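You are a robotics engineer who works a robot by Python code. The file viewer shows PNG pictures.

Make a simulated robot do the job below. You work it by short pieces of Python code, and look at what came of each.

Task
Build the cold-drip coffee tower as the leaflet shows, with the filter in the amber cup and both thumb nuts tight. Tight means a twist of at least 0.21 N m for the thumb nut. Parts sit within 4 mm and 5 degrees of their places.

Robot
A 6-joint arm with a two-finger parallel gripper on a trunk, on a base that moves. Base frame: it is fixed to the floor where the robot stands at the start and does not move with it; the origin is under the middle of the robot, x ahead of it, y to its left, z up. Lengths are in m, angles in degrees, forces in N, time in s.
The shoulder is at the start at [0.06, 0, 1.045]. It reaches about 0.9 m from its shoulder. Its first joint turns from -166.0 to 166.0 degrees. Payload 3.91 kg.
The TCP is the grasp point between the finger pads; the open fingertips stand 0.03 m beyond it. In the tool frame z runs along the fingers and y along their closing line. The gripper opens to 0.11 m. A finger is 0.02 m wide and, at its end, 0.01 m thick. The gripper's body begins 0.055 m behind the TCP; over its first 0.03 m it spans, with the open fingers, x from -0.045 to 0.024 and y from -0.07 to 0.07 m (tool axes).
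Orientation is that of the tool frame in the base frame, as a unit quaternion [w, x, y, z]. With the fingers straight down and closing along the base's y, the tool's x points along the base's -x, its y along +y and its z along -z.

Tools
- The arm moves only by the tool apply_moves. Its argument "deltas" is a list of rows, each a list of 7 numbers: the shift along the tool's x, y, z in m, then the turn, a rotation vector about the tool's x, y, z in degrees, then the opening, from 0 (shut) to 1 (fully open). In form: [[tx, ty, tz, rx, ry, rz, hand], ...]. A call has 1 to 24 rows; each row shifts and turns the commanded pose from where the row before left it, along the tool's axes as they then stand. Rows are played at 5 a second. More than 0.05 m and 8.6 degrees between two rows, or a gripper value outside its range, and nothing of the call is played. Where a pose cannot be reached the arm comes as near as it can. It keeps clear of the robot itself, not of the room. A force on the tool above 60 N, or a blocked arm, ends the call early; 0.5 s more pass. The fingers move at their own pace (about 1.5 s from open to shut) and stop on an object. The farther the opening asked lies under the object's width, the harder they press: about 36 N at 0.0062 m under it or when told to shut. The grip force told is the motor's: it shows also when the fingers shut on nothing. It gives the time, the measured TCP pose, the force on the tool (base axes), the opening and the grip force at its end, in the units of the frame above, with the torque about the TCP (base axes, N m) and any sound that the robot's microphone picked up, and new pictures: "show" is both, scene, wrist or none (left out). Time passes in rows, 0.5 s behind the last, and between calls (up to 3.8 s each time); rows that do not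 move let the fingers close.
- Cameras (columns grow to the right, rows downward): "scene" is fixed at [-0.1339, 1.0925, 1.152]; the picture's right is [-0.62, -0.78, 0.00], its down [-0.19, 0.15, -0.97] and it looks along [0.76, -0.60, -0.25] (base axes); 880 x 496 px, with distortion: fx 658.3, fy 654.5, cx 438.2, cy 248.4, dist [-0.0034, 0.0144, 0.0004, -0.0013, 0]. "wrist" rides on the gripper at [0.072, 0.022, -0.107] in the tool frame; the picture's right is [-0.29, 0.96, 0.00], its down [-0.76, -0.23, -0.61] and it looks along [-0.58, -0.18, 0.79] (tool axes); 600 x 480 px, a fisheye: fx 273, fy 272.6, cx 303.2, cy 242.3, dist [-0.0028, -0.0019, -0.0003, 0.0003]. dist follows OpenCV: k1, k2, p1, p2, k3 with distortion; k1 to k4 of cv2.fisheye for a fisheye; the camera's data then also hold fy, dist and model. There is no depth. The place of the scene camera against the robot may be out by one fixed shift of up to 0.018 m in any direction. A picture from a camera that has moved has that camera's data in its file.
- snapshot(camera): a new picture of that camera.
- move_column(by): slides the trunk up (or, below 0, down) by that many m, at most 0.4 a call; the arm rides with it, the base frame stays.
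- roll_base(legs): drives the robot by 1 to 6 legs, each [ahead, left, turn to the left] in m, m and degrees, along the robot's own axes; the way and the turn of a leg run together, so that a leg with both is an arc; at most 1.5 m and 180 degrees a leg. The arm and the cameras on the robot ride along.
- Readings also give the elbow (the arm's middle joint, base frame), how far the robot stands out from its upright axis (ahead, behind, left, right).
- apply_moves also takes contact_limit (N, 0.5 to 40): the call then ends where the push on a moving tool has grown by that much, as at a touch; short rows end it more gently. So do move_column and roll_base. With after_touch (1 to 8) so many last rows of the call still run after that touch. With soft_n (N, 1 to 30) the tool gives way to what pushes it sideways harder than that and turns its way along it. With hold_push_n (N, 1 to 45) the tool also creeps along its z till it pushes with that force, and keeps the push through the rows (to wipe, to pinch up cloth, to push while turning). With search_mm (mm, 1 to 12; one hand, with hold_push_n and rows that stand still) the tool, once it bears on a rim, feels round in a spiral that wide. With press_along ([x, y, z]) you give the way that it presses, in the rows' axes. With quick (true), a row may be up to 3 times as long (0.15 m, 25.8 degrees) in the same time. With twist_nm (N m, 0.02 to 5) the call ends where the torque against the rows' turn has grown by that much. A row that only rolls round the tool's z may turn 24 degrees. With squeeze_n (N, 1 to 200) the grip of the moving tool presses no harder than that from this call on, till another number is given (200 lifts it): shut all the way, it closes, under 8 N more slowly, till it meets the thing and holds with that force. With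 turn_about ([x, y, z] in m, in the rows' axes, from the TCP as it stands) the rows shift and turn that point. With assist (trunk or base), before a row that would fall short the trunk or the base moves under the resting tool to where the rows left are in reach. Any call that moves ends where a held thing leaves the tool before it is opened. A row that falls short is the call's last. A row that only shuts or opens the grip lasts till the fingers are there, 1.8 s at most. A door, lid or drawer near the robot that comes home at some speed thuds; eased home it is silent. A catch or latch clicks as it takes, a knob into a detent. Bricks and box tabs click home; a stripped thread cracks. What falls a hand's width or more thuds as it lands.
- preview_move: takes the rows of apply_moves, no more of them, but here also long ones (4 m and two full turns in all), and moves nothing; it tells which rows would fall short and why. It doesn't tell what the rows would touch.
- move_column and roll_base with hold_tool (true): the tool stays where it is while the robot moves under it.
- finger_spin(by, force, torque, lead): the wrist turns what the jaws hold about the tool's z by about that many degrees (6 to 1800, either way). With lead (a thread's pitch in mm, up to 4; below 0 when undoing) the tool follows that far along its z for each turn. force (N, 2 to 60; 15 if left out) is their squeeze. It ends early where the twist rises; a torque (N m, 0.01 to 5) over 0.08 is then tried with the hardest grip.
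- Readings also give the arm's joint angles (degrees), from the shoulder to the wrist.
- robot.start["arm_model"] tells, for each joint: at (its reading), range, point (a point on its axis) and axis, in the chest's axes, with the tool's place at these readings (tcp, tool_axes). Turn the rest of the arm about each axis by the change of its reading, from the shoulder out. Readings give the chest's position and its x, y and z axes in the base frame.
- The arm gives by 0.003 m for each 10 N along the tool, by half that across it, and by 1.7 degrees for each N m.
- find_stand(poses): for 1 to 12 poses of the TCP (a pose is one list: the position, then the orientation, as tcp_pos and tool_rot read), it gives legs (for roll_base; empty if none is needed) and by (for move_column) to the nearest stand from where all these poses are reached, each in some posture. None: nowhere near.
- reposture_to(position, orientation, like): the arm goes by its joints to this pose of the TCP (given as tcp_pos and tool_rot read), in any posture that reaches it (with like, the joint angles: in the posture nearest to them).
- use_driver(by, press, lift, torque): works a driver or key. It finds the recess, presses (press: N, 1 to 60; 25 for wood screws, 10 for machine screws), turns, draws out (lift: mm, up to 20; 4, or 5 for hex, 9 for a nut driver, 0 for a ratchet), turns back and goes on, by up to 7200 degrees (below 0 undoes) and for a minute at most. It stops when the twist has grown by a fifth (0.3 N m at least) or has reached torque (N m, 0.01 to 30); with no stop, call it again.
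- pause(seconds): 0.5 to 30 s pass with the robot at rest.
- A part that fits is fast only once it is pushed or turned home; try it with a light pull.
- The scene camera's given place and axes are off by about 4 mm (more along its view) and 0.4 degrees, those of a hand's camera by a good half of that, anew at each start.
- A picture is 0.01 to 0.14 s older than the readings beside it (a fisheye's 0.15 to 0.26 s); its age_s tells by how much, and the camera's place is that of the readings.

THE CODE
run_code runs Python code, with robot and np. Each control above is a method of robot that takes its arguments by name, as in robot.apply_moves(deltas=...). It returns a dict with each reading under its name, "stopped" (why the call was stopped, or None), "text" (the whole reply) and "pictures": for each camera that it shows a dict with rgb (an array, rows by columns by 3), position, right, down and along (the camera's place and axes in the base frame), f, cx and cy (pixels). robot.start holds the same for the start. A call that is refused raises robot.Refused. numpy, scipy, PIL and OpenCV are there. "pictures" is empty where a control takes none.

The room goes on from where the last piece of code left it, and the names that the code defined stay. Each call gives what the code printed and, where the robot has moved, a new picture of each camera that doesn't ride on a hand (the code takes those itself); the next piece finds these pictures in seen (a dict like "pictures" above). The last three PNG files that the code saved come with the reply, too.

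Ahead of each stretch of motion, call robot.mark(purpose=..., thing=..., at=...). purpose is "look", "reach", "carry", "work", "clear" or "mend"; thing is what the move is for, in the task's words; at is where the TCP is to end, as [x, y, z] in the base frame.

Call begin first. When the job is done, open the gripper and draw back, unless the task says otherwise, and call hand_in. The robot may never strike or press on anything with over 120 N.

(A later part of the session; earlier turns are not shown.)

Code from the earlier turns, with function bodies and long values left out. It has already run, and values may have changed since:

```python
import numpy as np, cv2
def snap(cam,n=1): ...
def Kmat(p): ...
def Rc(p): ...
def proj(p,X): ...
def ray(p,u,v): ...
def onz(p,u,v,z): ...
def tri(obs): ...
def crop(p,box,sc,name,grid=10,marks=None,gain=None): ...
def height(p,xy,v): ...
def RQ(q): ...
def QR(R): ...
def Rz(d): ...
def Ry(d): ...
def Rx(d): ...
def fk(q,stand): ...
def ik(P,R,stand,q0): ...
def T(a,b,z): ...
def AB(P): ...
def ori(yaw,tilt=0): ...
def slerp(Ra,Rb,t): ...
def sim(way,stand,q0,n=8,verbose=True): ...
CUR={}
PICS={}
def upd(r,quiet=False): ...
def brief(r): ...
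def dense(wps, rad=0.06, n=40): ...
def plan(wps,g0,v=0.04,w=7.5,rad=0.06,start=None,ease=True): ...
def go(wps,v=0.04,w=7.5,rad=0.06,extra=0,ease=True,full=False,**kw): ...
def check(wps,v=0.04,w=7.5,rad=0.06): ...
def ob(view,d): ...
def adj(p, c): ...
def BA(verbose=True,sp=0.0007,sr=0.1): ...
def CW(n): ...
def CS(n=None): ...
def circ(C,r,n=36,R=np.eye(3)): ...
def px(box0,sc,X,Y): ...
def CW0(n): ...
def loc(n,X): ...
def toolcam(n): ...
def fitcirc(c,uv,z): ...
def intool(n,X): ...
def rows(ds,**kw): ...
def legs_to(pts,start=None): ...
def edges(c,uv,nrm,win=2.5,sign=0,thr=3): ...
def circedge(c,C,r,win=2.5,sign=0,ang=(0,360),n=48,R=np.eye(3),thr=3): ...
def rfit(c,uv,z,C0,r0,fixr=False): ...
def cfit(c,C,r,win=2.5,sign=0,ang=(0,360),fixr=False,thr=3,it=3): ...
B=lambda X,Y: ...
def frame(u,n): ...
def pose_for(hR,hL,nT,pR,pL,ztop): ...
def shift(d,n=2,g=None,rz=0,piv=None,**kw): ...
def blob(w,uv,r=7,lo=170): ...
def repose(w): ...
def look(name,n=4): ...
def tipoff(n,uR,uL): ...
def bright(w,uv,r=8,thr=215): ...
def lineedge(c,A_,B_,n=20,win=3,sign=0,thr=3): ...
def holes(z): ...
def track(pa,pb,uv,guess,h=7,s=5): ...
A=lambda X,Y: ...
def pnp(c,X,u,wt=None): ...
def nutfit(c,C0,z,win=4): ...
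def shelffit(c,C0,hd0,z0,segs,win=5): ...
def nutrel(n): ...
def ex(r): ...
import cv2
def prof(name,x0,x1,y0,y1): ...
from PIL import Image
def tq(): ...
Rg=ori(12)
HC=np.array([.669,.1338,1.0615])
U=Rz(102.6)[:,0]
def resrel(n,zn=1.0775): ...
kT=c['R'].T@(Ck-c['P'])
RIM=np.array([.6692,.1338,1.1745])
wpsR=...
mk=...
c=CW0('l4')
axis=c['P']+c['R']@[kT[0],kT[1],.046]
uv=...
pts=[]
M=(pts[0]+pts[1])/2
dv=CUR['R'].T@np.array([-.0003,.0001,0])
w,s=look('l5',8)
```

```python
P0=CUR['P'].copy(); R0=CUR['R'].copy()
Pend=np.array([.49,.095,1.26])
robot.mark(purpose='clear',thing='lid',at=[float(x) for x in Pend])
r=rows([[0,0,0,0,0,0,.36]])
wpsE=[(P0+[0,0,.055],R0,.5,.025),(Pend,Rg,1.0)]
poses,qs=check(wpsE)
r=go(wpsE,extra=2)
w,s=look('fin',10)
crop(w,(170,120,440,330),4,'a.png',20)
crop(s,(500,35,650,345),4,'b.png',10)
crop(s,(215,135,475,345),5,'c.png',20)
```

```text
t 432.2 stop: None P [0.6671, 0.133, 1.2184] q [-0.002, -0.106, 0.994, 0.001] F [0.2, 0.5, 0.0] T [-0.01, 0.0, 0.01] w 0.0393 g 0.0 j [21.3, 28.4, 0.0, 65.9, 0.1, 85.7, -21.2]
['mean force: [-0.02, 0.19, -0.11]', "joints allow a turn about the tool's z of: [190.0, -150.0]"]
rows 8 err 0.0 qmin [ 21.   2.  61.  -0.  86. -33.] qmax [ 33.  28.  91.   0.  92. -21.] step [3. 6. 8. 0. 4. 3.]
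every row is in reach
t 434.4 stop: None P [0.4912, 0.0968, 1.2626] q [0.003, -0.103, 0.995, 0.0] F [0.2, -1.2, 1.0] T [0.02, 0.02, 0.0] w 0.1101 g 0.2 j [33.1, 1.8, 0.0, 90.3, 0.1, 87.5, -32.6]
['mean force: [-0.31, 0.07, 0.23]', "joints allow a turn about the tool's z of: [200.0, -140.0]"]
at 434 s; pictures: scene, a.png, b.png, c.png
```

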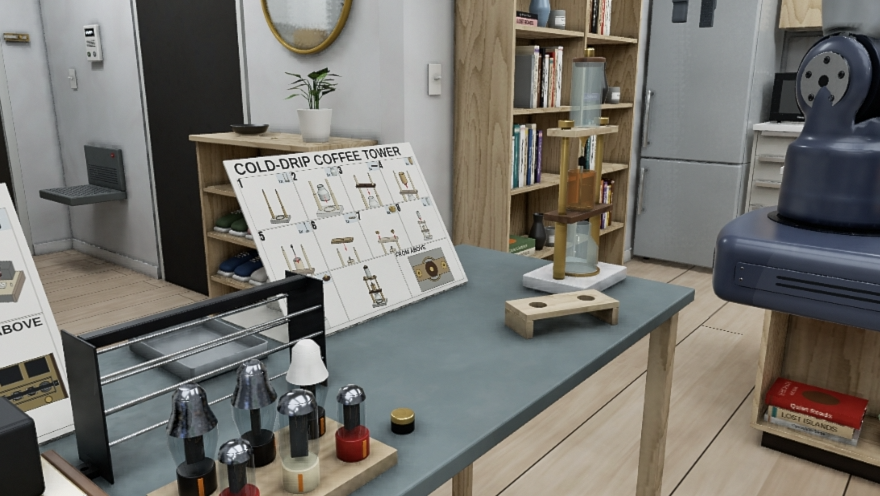

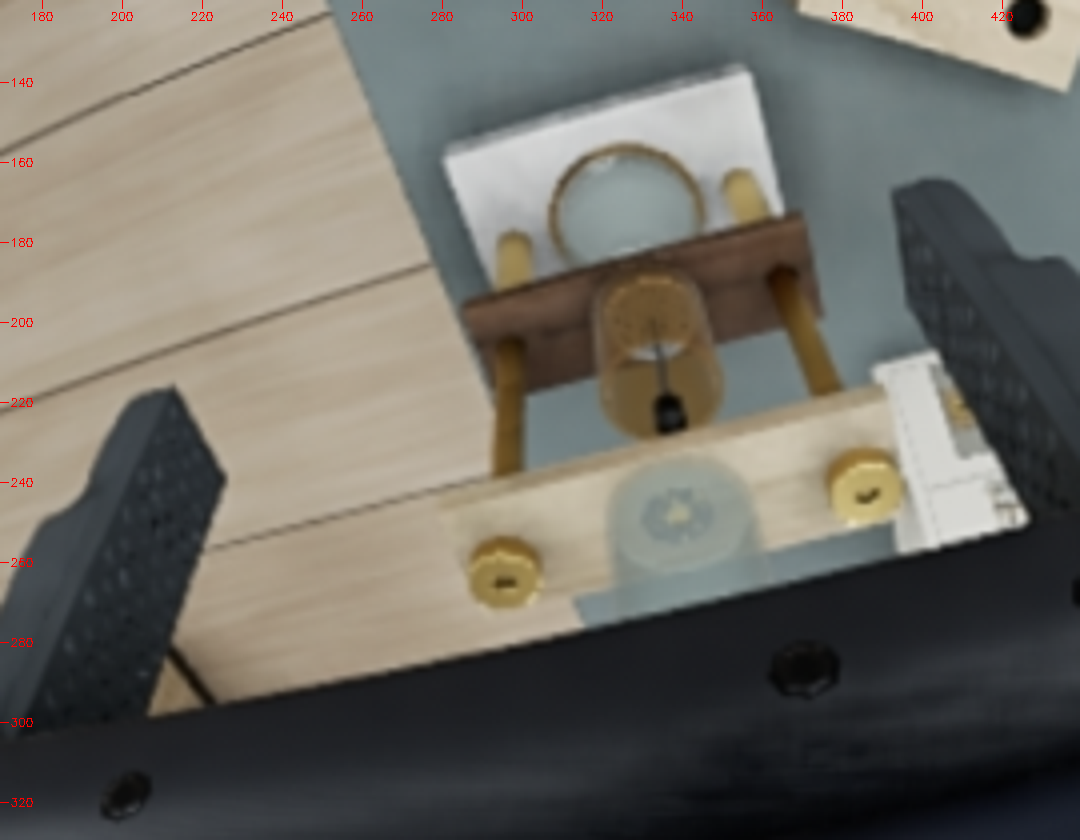

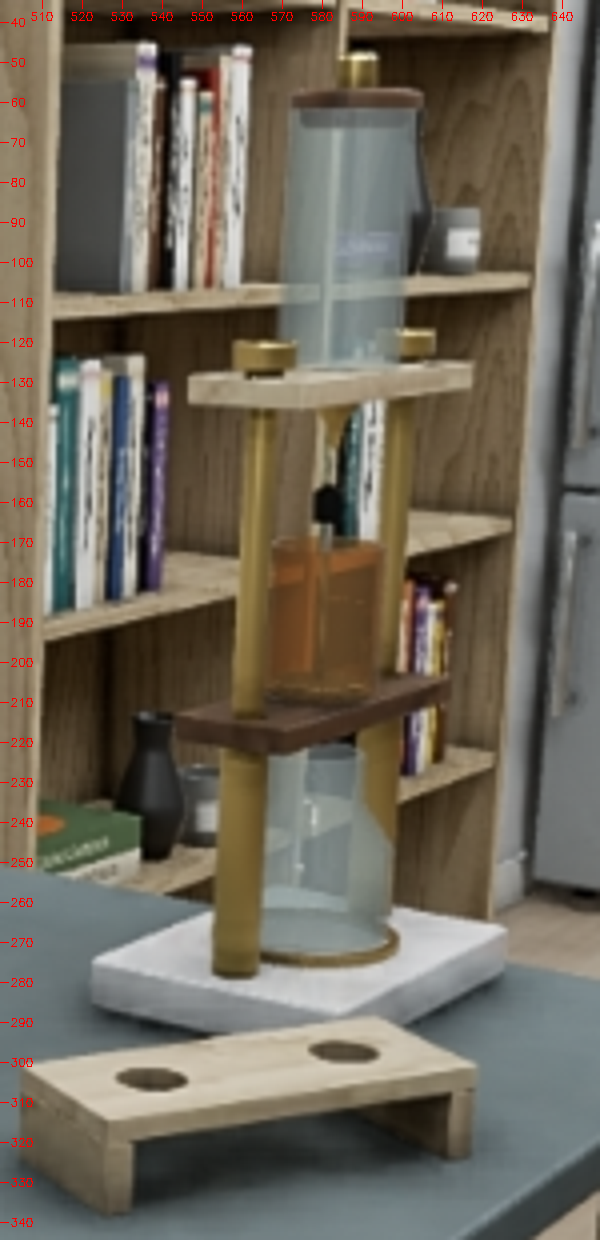

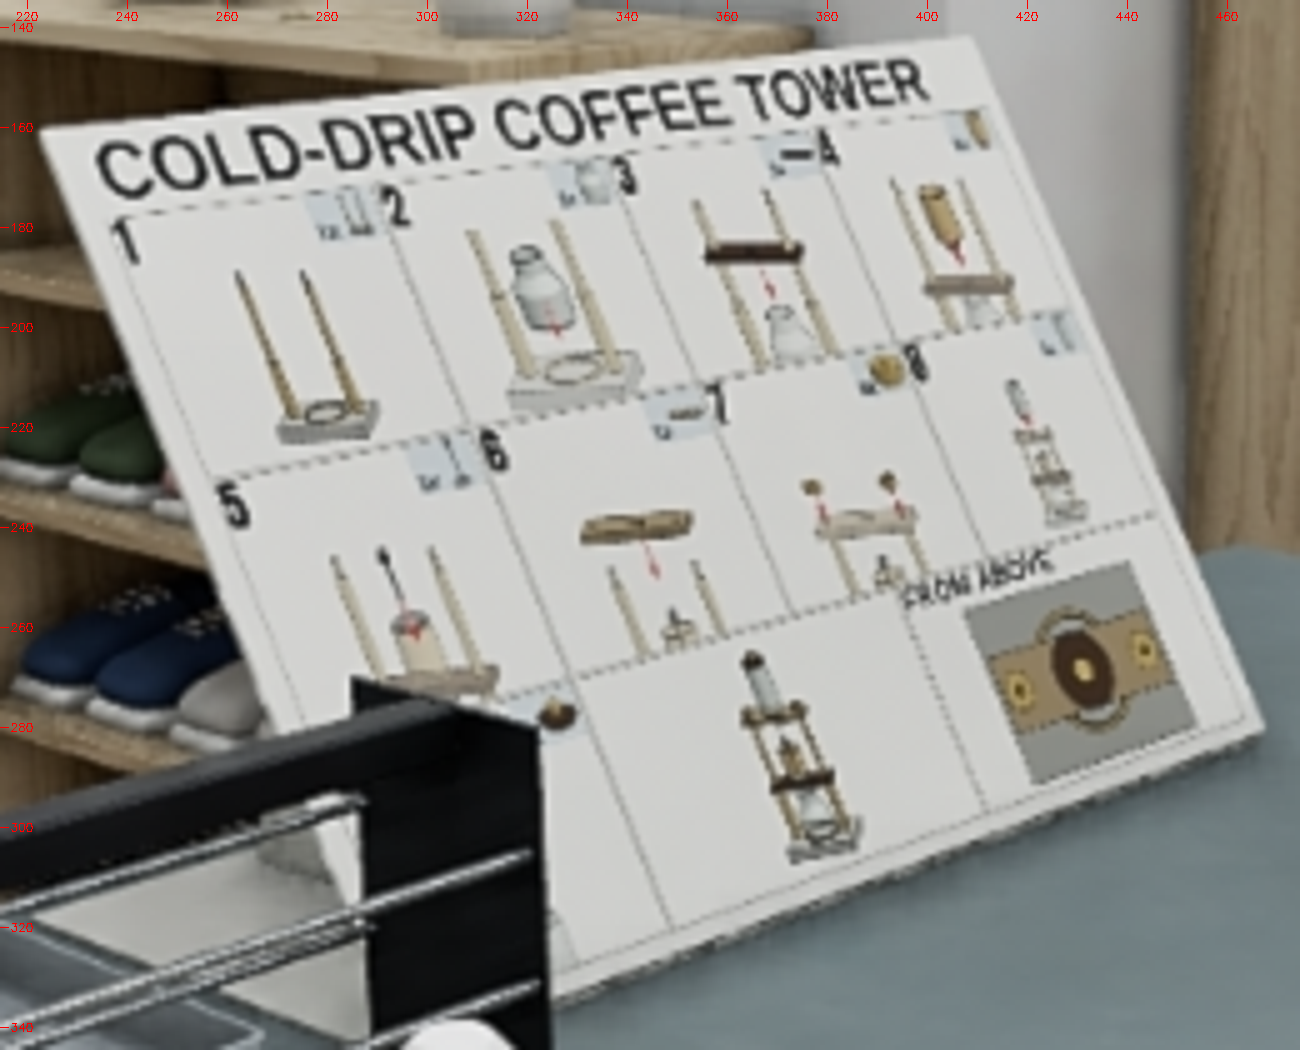

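```python
a=np.asarray(robot.start['pictures']['scene']['rgb'],float); b=np.asarray(PICS['fin'][1]['rgb'],float)
d=np.abs(cv2.GaussianBlur(a,(3,3),0)-cv2.GaussianBlur(b,(3,3),0)).max(2)
Image.fromarray(np.vstack([a,b,np.repeat(np.clip(d*4,0,255)[...,None],3,2)]).clip(0,255).astype(np.uint8)).save('a.png')
```

```text
at 434 s; pictures: a.png
```

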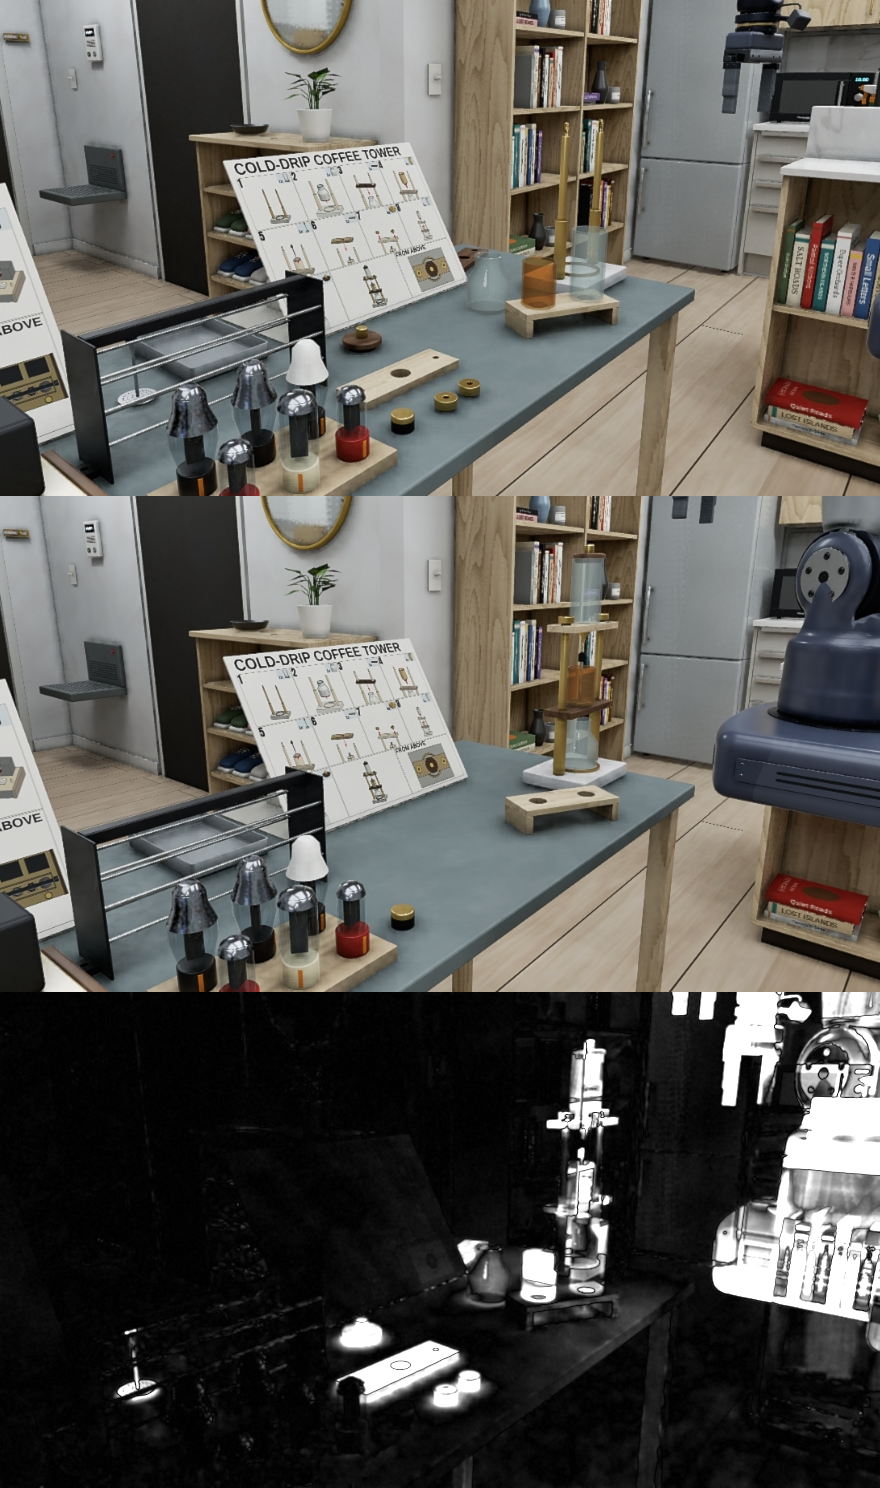

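Request:
hand_in()

```text
Handed in.
```

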